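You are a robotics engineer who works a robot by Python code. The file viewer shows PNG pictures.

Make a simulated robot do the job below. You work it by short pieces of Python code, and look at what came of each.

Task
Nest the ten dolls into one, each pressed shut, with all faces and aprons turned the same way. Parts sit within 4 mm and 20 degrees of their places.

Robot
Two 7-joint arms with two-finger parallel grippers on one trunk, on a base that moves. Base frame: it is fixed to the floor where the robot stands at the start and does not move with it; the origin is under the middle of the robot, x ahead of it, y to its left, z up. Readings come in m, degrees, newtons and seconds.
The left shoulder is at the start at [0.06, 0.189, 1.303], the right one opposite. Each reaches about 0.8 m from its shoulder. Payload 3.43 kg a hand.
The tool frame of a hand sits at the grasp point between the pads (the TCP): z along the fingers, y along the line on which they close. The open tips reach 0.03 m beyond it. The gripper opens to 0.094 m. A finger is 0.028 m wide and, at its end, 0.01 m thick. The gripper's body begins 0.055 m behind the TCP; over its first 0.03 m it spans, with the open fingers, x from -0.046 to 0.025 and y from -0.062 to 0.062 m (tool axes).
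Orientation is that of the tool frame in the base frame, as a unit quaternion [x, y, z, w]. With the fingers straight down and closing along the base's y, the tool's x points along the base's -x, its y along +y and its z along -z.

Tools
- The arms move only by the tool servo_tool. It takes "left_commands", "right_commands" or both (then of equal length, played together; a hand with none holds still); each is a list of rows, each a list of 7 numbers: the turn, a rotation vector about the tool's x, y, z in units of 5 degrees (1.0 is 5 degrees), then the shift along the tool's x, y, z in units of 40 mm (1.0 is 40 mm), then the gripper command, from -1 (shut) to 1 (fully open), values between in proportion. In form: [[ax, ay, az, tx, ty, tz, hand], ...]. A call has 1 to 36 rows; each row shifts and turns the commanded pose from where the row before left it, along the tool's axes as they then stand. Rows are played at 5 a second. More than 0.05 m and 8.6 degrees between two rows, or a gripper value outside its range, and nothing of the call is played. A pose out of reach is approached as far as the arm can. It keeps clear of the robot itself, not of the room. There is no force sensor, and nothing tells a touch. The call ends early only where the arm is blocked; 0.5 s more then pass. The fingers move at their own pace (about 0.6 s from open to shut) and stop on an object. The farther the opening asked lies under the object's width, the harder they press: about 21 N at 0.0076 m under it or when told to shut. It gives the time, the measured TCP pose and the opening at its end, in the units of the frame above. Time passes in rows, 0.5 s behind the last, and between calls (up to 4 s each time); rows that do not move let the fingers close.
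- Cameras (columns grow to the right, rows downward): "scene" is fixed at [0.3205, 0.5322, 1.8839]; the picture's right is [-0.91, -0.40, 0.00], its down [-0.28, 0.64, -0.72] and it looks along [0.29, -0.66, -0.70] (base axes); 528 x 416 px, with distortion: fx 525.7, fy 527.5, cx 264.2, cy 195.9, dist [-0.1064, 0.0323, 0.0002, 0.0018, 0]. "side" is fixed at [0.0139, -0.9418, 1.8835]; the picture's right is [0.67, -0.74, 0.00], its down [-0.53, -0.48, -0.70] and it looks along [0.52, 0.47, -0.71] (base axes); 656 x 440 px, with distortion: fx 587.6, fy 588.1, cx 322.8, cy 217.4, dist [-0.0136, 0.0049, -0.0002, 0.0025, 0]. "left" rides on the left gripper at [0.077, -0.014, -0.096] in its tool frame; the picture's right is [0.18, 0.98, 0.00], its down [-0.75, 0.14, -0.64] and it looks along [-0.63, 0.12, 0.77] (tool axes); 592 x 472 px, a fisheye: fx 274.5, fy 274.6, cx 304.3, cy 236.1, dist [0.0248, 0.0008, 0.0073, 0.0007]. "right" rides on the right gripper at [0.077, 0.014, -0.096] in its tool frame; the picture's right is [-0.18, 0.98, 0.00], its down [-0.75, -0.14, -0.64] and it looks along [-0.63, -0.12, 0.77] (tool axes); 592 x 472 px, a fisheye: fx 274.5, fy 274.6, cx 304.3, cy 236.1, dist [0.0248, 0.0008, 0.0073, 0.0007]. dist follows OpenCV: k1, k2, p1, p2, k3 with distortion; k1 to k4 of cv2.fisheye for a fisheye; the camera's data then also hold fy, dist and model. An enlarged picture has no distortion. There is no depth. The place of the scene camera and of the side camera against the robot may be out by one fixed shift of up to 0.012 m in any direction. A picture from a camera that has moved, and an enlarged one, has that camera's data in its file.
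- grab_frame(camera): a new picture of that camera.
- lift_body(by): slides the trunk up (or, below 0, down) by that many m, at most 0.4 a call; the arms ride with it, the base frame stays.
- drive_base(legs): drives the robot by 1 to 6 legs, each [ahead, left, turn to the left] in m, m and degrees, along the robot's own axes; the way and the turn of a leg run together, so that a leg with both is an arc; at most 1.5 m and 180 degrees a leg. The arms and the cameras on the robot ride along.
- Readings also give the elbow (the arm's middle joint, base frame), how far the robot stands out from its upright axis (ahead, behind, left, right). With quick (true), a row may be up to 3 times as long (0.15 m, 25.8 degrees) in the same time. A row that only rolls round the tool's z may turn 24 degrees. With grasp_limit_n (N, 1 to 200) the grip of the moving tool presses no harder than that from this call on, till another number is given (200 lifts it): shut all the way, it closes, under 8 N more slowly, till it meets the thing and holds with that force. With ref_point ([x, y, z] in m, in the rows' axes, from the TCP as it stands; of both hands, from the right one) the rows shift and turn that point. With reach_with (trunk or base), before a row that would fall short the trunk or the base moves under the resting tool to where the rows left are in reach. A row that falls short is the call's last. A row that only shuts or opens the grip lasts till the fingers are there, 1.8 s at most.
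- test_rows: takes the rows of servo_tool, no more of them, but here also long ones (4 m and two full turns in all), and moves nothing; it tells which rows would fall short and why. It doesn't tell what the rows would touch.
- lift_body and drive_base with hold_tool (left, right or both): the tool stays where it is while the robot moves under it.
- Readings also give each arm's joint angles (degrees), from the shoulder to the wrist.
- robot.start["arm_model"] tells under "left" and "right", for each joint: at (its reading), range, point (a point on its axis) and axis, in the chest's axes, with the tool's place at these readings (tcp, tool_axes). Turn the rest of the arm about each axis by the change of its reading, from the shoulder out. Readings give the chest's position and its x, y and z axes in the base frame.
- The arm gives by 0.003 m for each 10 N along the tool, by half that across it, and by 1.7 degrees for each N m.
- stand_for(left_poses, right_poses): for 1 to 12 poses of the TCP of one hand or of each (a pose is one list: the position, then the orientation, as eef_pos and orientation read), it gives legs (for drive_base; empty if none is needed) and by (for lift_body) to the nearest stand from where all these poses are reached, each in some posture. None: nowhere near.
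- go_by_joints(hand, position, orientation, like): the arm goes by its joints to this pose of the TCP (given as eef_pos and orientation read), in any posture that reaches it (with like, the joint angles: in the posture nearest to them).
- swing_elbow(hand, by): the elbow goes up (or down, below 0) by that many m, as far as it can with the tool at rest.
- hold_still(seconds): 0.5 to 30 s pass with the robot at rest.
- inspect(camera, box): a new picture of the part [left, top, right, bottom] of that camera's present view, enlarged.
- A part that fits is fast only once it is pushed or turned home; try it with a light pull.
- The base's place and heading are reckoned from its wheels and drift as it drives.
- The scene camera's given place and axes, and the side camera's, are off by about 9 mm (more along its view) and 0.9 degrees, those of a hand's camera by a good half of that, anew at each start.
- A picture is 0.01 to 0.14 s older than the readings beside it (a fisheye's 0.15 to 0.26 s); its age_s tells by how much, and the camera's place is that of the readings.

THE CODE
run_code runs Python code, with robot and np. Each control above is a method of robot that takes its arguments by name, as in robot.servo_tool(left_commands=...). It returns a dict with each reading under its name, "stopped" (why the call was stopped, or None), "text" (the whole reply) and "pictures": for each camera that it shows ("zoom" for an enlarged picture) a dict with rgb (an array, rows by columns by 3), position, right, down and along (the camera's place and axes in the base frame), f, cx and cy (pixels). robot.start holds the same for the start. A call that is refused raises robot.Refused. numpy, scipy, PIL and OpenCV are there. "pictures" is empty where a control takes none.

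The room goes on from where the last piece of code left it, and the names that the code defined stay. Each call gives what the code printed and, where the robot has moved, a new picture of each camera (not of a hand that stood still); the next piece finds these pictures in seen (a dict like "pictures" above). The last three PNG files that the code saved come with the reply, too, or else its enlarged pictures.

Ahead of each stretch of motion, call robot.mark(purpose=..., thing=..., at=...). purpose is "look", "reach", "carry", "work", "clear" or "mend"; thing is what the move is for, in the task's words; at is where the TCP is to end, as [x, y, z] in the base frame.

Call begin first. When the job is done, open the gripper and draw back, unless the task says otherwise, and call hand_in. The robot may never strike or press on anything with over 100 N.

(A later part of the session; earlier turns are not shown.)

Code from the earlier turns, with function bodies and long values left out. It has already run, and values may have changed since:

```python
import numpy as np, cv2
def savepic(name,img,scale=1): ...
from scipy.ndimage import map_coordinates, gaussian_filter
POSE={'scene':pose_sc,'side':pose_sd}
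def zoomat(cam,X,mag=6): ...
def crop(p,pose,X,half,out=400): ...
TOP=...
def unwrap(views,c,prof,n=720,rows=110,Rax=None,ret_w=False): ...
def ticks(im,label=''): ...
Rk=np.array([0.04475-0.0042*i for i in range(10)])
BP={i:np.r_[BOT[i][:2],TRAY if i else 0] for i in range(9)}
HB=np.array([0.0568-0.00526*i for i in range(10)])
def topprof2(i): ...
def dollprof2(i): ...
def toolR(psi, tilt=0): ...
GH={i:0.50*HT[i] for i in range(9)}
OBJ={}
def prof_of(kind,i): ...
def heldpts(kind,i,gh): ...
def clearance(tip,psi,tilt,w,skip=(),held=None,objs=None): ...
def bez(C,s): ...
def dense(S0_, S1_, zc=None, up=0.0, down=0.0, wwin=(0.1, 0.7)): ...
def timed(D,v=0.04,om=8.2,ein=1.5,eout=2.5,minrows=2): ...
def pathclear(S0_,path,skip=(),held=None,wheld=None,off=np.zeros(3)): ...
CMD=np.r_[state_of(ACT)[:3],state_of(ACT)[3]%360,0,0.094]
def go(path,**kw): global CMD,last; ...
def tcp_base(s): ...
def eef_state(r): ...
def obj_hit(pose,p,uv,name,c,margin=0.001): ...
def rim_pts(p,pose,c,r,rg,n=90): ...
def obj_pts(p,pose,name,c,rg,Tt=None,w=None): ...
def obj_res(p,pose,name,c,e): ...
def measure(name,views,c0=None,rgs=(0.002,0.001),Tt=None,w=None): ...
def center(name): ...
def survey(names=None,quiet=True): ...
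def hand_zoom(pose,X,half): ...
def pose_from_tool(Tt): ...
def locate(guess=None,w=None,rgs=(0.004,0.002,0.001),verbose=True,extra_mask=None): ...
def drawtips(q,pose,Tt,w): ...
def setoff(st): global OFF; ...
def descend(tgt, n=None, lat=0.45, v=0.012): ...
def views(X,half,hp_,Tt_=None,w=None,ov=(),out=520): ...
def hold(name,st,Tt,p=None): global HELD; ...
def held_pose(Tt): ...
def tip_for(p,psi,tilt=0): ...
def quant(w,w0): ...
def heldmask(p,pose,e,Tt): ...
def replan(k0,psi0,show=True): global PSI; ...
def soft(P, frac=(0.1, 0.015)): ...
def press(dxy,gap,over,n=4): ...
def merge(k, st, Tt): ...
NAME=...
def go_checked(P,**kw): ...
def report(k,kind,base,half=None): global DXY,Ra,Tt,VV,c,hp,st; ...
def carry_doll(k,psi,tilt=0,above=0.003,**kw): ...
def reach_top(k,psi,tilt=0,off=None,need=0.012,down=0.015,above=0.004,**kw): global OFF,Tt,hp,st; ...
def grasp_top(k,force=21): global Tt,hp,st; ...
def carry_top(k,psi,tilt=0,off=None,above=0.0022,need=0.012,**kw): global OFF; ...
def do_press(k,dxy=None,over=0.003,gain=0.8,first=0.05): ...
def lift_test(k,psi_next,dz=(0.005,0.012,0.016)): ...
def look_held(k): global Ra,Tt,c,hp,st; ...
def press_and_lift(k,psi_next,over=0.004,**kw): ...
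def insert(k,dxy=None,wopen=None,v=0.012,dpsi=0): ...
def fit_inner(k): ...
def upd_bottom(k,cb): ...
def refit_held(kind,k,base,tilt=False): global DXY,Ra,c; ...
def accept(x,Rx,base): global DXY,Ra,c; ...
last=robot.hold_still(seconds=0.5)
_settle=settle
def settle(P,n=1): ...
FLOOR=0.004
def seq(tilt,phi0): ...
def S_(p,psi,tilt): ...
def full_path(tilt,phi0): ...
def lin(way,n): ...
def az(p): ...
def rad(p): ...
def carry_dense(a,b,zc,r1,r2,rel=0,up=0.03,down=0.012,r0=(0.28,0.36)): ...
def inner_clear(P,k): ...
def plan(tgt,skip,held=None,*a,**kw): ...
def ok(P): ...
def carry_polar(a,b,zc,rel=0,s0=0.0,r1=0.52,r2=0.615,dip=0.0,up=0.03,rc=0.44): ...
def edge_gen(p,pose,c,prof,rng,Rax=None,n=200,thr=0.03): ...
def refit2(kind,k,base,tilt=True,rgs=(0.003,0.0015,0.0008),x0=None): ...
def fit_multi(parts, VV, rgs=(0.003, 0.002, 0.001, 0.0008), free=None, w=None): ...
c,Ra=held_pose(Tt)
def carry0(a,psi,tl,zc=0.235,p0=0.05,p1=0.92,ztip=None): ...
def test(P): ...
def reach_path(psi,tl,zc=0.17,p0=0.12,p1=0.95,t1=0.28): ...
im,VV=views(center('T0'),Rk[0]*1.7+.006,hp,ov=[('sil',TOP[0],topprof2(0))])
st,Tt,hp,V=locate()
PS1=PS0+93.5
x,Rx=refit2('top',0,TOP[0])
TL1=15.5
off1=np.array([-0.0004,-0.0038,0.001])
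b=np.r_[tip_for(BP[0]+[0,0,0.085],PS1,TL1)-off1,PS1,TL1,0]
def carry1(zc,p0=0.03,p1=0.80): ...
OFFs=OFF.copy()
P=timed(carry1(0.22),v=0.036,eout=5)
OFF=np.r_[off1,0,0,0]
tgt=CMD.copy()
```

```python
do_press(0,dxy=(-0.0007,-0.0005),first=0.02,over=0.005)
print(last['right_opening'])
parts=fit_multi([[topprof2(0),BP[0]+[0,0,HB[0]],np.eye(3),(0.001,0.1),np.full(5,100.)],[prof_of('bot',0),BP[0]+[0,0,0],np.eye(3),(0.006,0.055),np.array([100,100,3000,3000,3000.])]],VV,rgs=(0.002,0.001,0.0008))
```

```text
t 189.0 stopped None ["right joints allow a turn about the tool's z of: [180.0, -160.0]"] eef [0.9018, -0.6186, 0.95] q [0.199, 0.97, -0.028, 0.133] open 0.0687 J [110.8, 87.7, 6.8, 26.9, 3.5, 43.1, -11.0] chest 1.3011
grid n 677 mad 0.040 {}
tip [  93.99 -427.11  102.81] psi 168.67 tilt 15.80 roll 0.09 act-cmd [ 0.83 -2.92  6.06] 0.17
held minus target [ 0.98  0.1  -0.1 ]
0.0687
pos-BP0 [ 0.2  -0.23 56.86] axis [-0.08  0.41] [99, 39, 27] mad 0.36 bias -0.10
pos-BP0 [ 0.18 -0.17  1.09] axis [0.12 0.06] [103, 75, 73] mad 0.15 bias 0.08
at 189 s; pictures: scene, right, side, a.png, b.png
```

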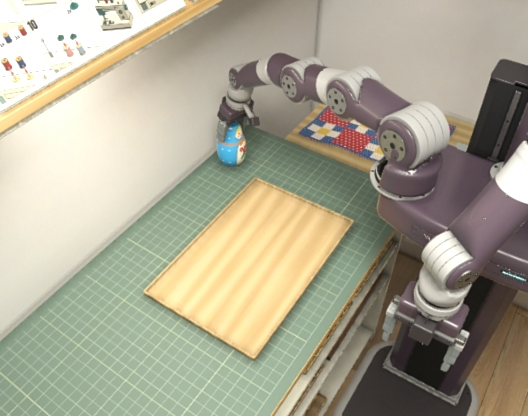

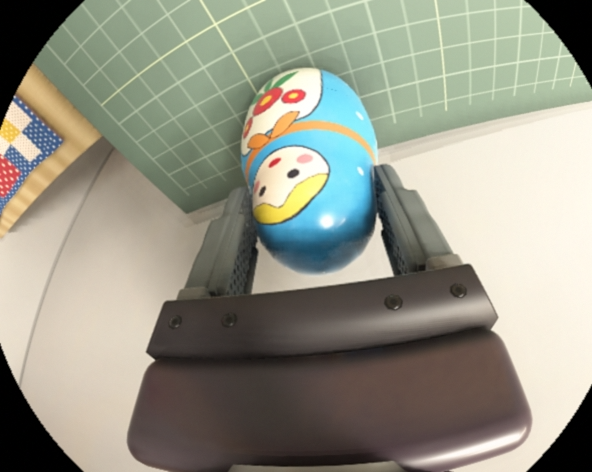

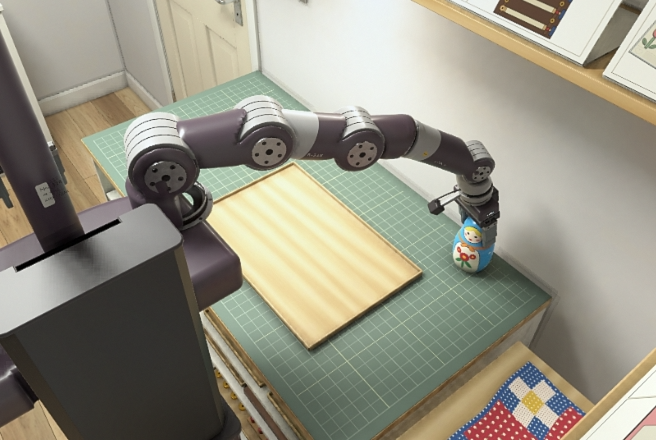

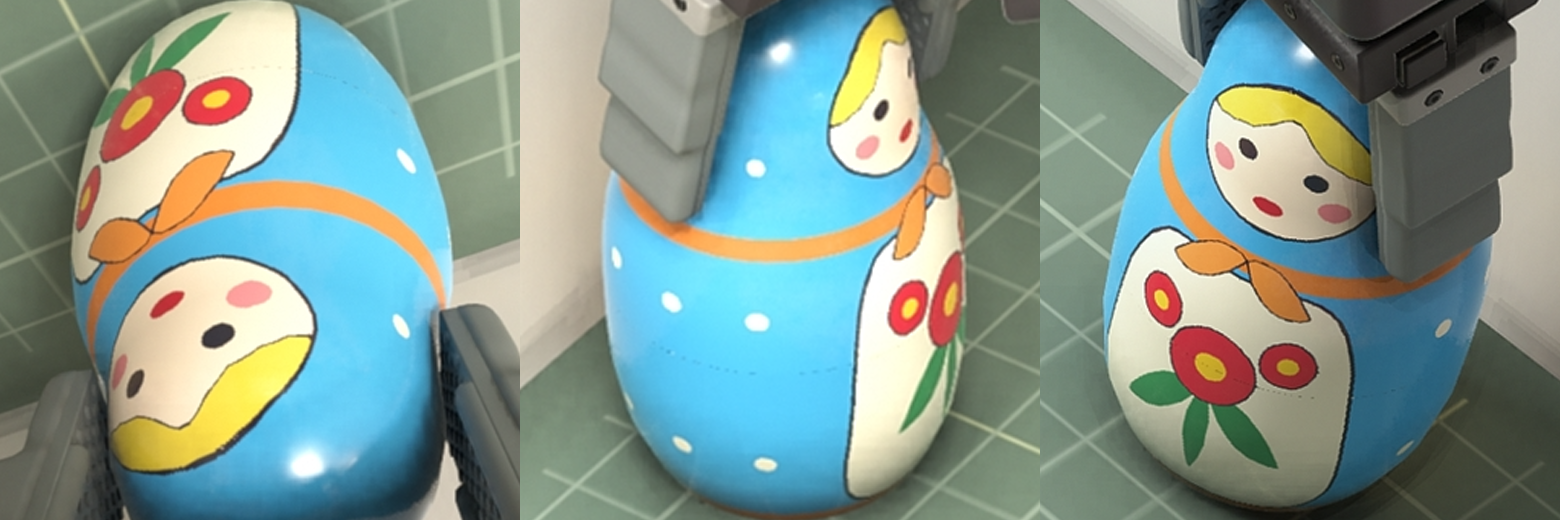

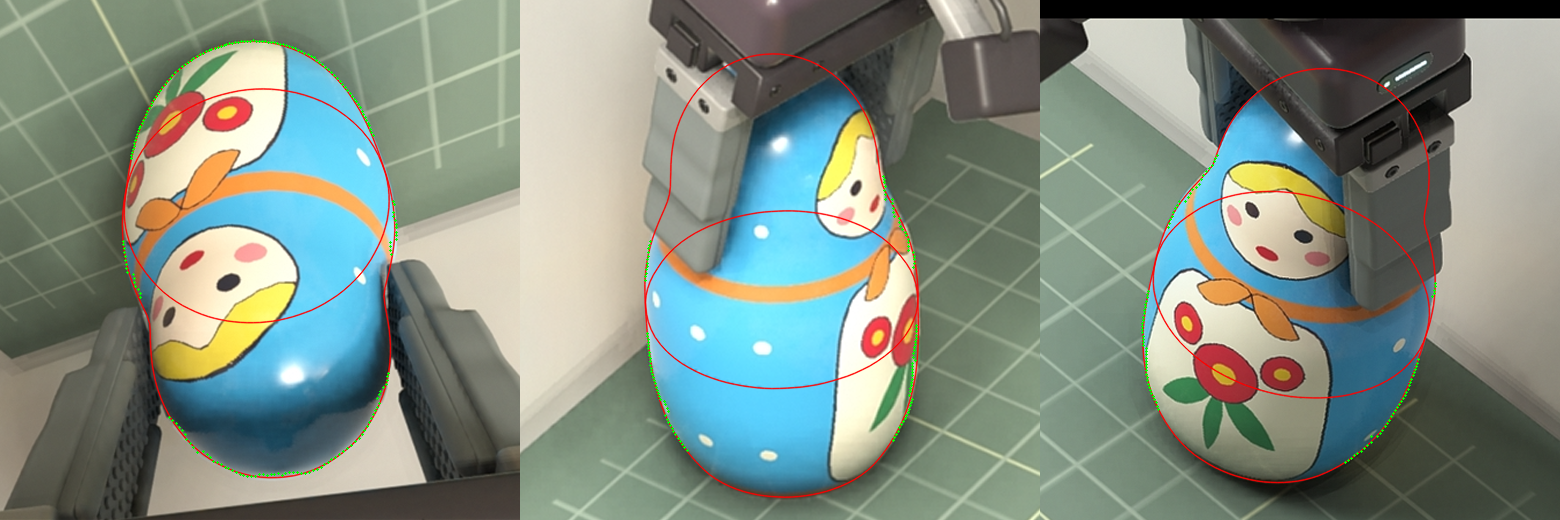

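```python
zpress=CMD[2]
robot.mark(purpose='work',thing='top of the '+NAME[0],at=tcp_base(np.r_[st[:3]+[0,0,0.002],CMD[3:5]]))
go(_settle(np.array([CMD+[0,0,z,0,0,0] for z in (0.0045,0.0082)]),2))
report(0,'top',BP[0]+[0,0,HB[0]])
ims=[crop(p,pose,c,Rk[0]*1.5+.002,520)['rgb'] for p,pose in VV];savepic('a',np.hstack(ims))
parts=fit_multi([[topprof2(0),c.copy(),np.eye(3),(0.001,0.1),np.full(5,100.)],[prof_of('bot',0),BP[0]+[0,0,0.002],np.eye(3),(0.006,0.055),np.array([100,100,300,300,300.])]],VV,rgs=(0.002,0.001,0.0008))
```

```text
t 189.9 stopped None ["right joints allow a turn about the tool's z of: [180.0, -160.0]"] eef [0.9012, -0.6185, 0.9522] q [0.2, 0.971, -0.027, 0.129] open 0.0688 J [110.7, 85.2, 8.6, 28.8, 3.2, 42.2, -10.7] chest 1.3002
grid n 678 mad 0.040 {}
tip [  92.67 -427.    103.47] psi 168.57 tilt 15.33 roll -0.09 act-cmd [-0.49 -2.81 -1.47] 0.07
held minus target [-0.74  0.14  0.57]
pos-BP0 [-0.81 -0.38 58.07] axis [-1.    0.81] [96, 37, 27] mad 0.31 bias -0.24
pos-BP0 [-1.49 -0.57  2.45] axis [0.88 0.52] [102, 75, 72] mad 0.16 bias 0.06
at 190 s; pictures: scene, side, a.png, b.png
```

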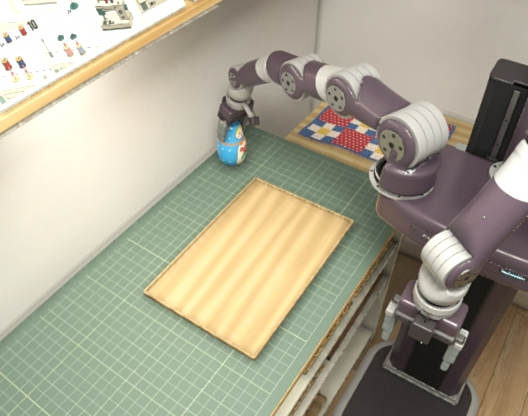

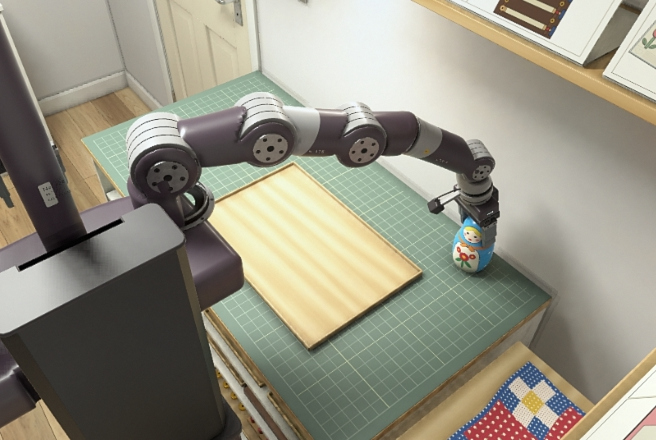

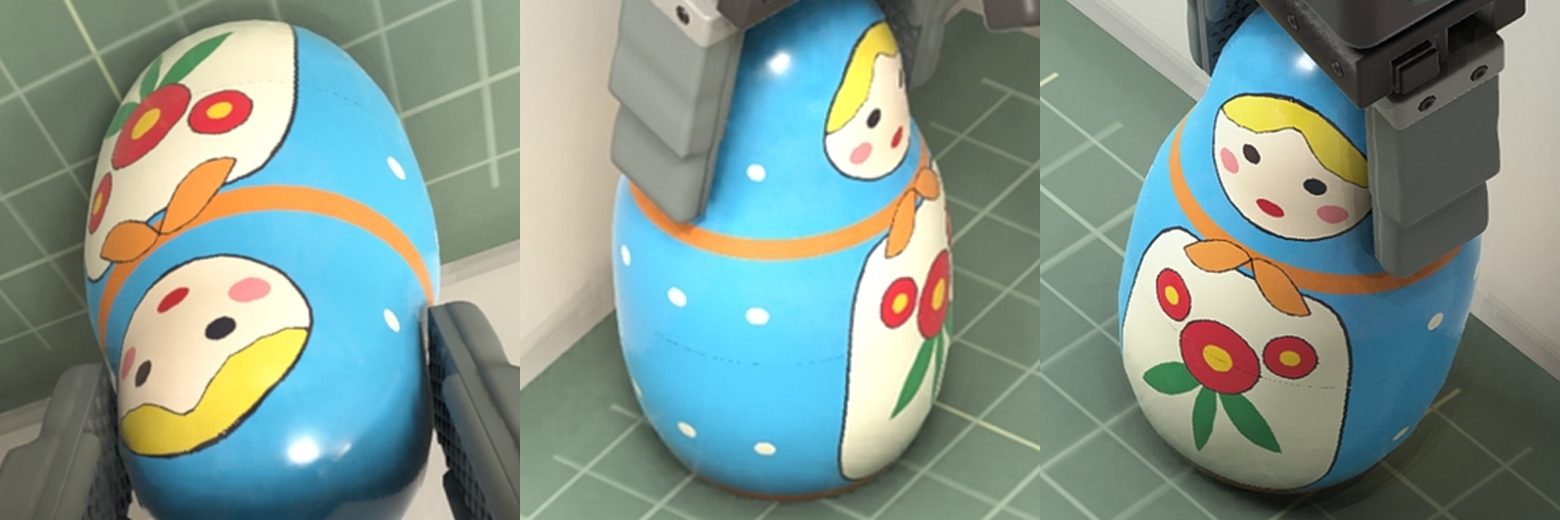

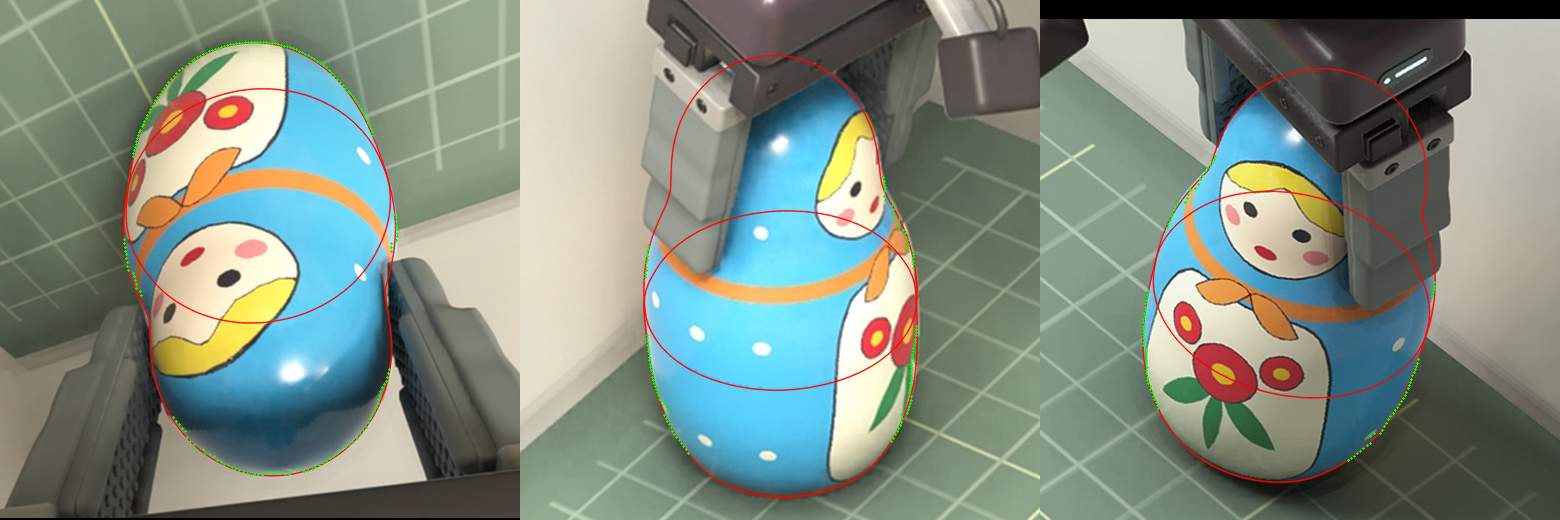

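```python
robot.mark(purpose='carry',thing=NAME[0],at=tcp_base(np.r_[st[:3]-[0,0,0.001],CMD[3:5]]))
a=CMD.copy();a[2]-=0.003
go(_settle(np.array([a]),1))
for n in ('T0','B0','D1'):OBJ.pop(n,None)
OBJ['D0']=dict(kind='doll',i=0,p=BP[0]+[-0.001,0,0],held=False)
OFF=np.r_[-0.0003,-0.0028,0.0008,0,0,0]
a=np.r_[CMD[:5],0.086]
end=np.r_[-0.005,-0.385,0.245,PS1,TL1,0.094]
zt=toolR(a[3],a[4])[:,2];s=np.linspace(0,1,200)
M=bez(np.array([a[:3],a[:3]-zt*0.07,a[:3]-zt*0.12,end[:3]]),s)
D=np.c_[M,np.full(200,a[3]),np.full(200,a[4]),np.where(s<0.3,a[5],end[5])]
R2=timed(D,v=0.04)
print(pathclear(a,R2,(),None,None,OFF[:3]),ok(np.vstack([a,R2])))
robot.mark(purpose='clear',thing=NAME[0],at=tcp_base(end))
go(a)
print(last['right_opening'])
assert last['right_opening']>0.08
go_checked(_settle(R2,2))
V2=[(zoomat(c_,BP[0]+[0,0,0.075],5),POSE[c_]) for c_ in POSE]
st,Tt,hp,V=locate()
im,VV=views(BP[0]+[0,0,0.075],0.085,hp);savepic('a',im)
```

```text
t 190.5 stopped None ["right joints allow a turn about the tool's z of: [180.0, -160.0]"] eef [0.9005, -0.6197, 0.9504] q [0.2, 0.971, -0.028, 0.13] open 0.0687 J [110.7, 86.2, 7.9, 28.2, 3.3, 42.5, -10.8] chest 1.3004
{'D0': (8.4, 0.0)} +
t 191.2 stopped None ["right joints allow a turn about the tool's z of: [180.0, -160.0]"] eef [0.9017, -0.6186, 0.9501] q [0.2, 0.971, -0.028, 0.13] open 0.0859 J [110.7, 86.3, 7.9, 28.1, 3.3, 42.5, -10.7] chest 1.3003
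0.0859
t 193.3 stopped None ["right joints allow a turn about the tool's z of: [180.0, -160.0]"] eef [0.8132, -0.5585, 1.0928] q [0.2, 0.97, -0.028, 0.131] open 0.0941 J [110.2, 33.1, 32.5, 71.5, 4.5, 27.5, -11.8] chest 1.3
grid n 899 mad 0.034 {}
tip [  -5.28 -386.78  246.26] psi 168.58 tilt 15.62 roll -0.12 act-cmd [-0.28 -1.78  1.26] 0.08
at 193 s; pictures: scene, right, side, a.png
```

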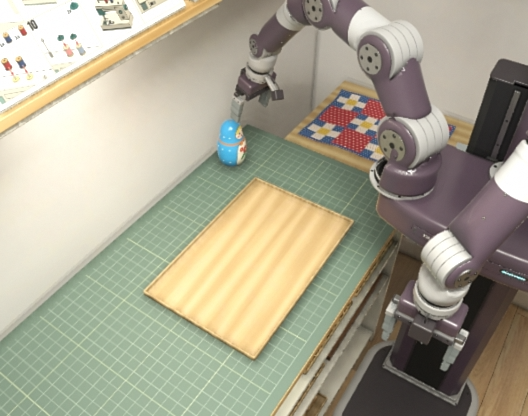

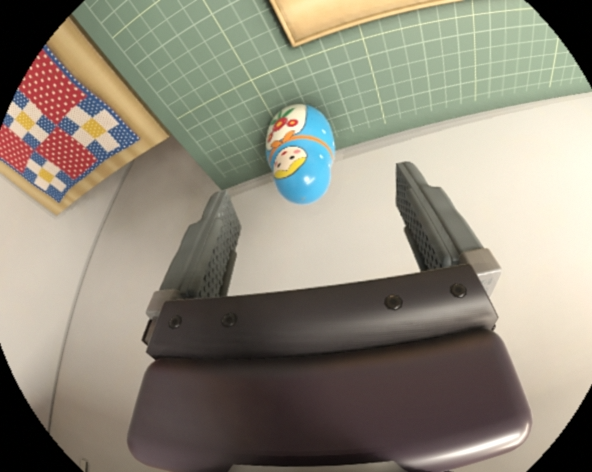

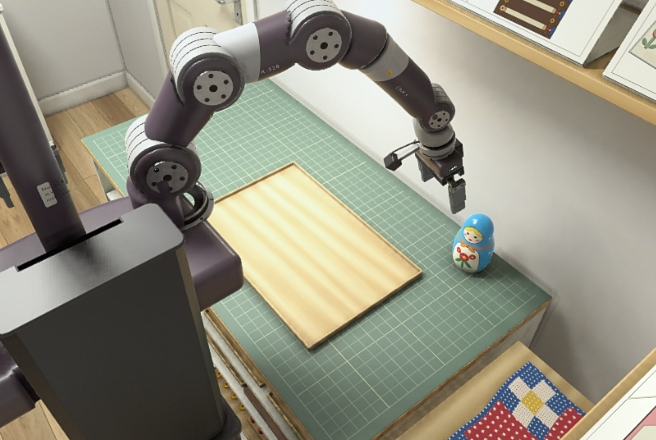

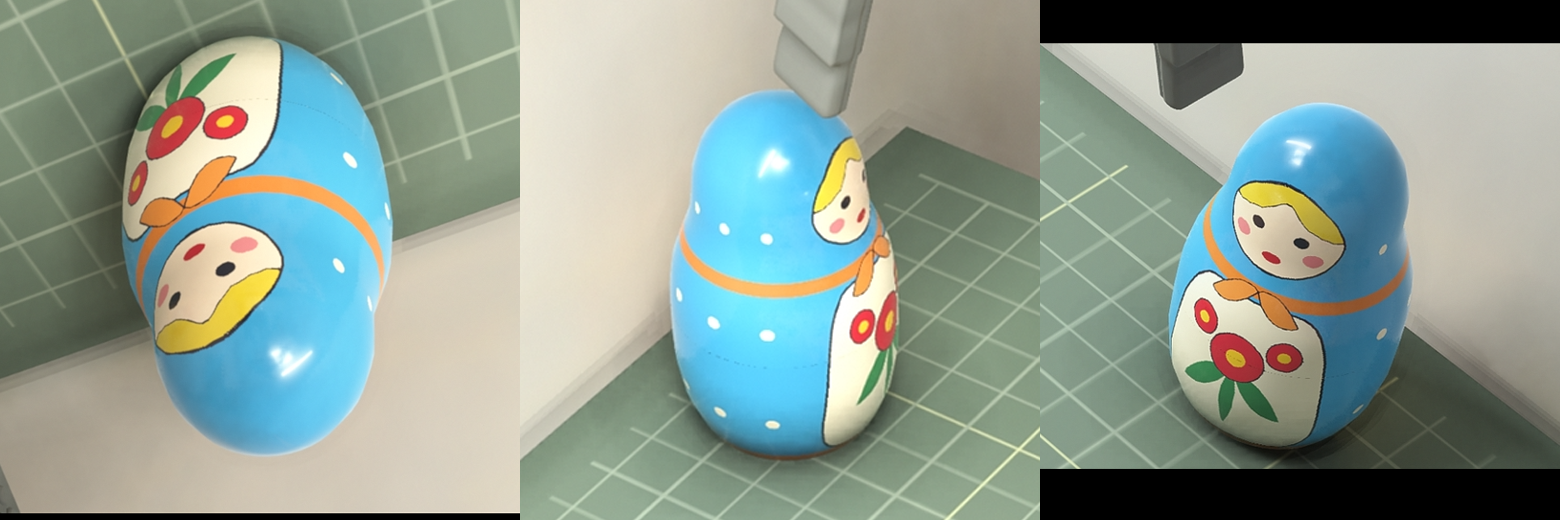

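```python
parts=fit_multi([[dollprof2(0),BP[0]+[-0.001,0,0],np.eye(3),(0.004,0.15),np.full(5,100.)]],VV,rgs=(0.003,0.002,0.001,0.0008))
savepic('c',ticks(unwrap(VV,parts[0][1],dollprof2(0),rows=260),'D0'),2)
print(clearance(st[:3],st[3],st[4],0.094))
print(last['text'])
```

```text
pos-BP0 [-0.02 -0.38  0.5 ] axis [-0.41  0.05] [260, 196, 215] mad 0.25 bias -0.03
(0.05, 'D0')
time: 193.3
left_eef_pos: [0.2714, 0.0143, 1.1376]
left_orientation: [-0.635, 0.772, 0.0, -0.001]
left_opening: 0.0939
left_joint angles: [-36.8, 25.7, 9.3, 113.3, 0.1, 31.7, 36.8]
left_elbow: [0.142, -0.0991, 1.5528]
right_eef_pos: [0.8132, -0.5585, 1.0928]
right_orientation: [0.2, 0.97, -0.028, 0.131]
right_opening: 0.0941
right_joint angles: [110.2, 33.1, 32.5, 71.5, 4.5, 27.5, -11.8]
right_elbow: [0.5834, -0.4277, 1.467]
right joints allow a turn about the tool's z of: [180.0, -160.0]
trunk travel left (down, up): [-0.875, 0.115]
robot x, y, heading: [0.1749, -0.3214, 78.8]
stands out: [0.403, 0.262, 0.278, 0.704]
chest position: [0.1775, -0.3223, 1.3]
chest axes: [[0.1939, 0.981, 0.0002], [-0.981, 0.1939, 0.002], [0.0019, -0.0005, 1.0]]
at 193 s; pictures: b.png, c.png
```

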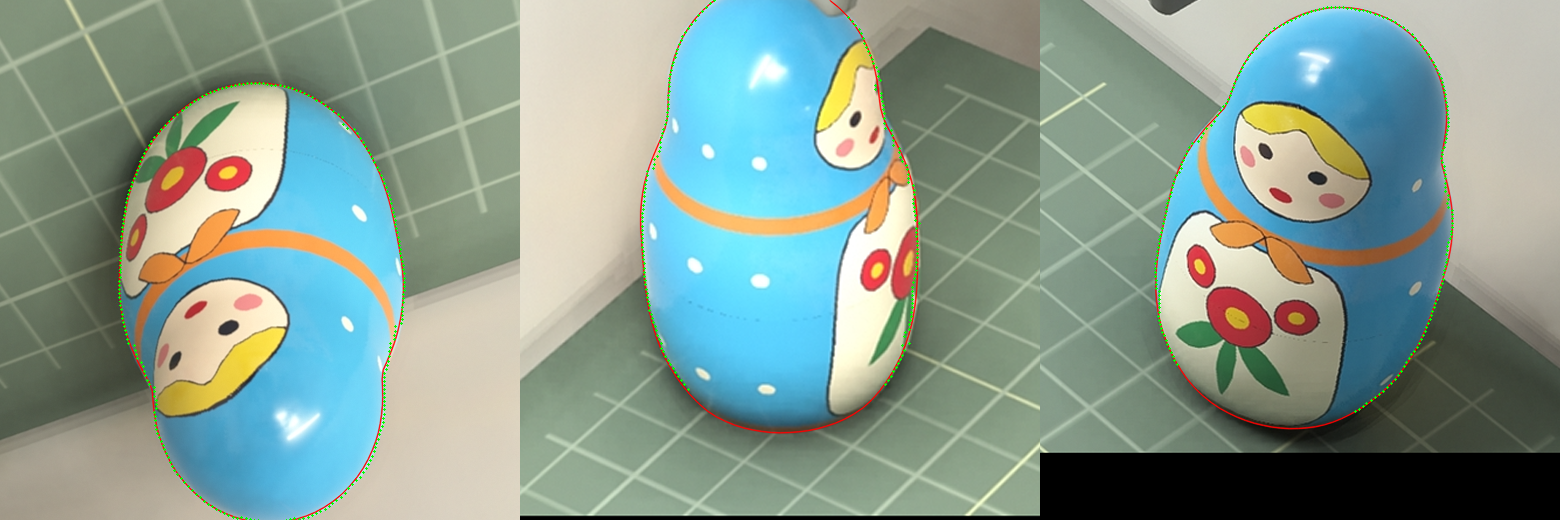

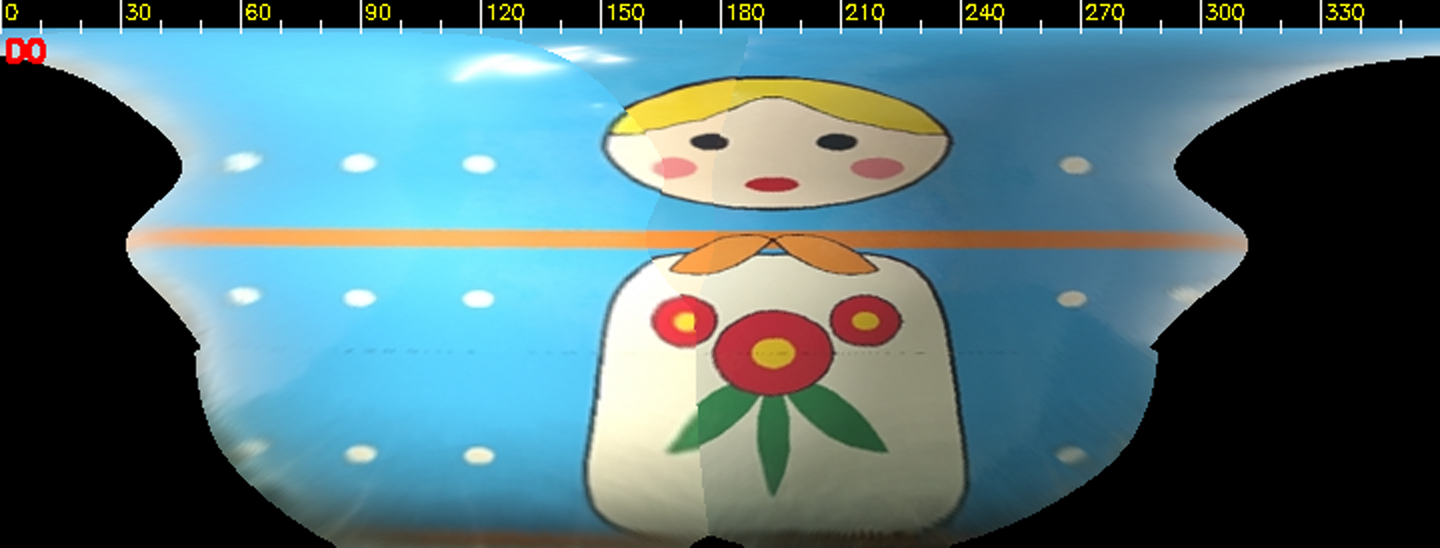

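Request:
hand_in()

```text
Handed in.
```

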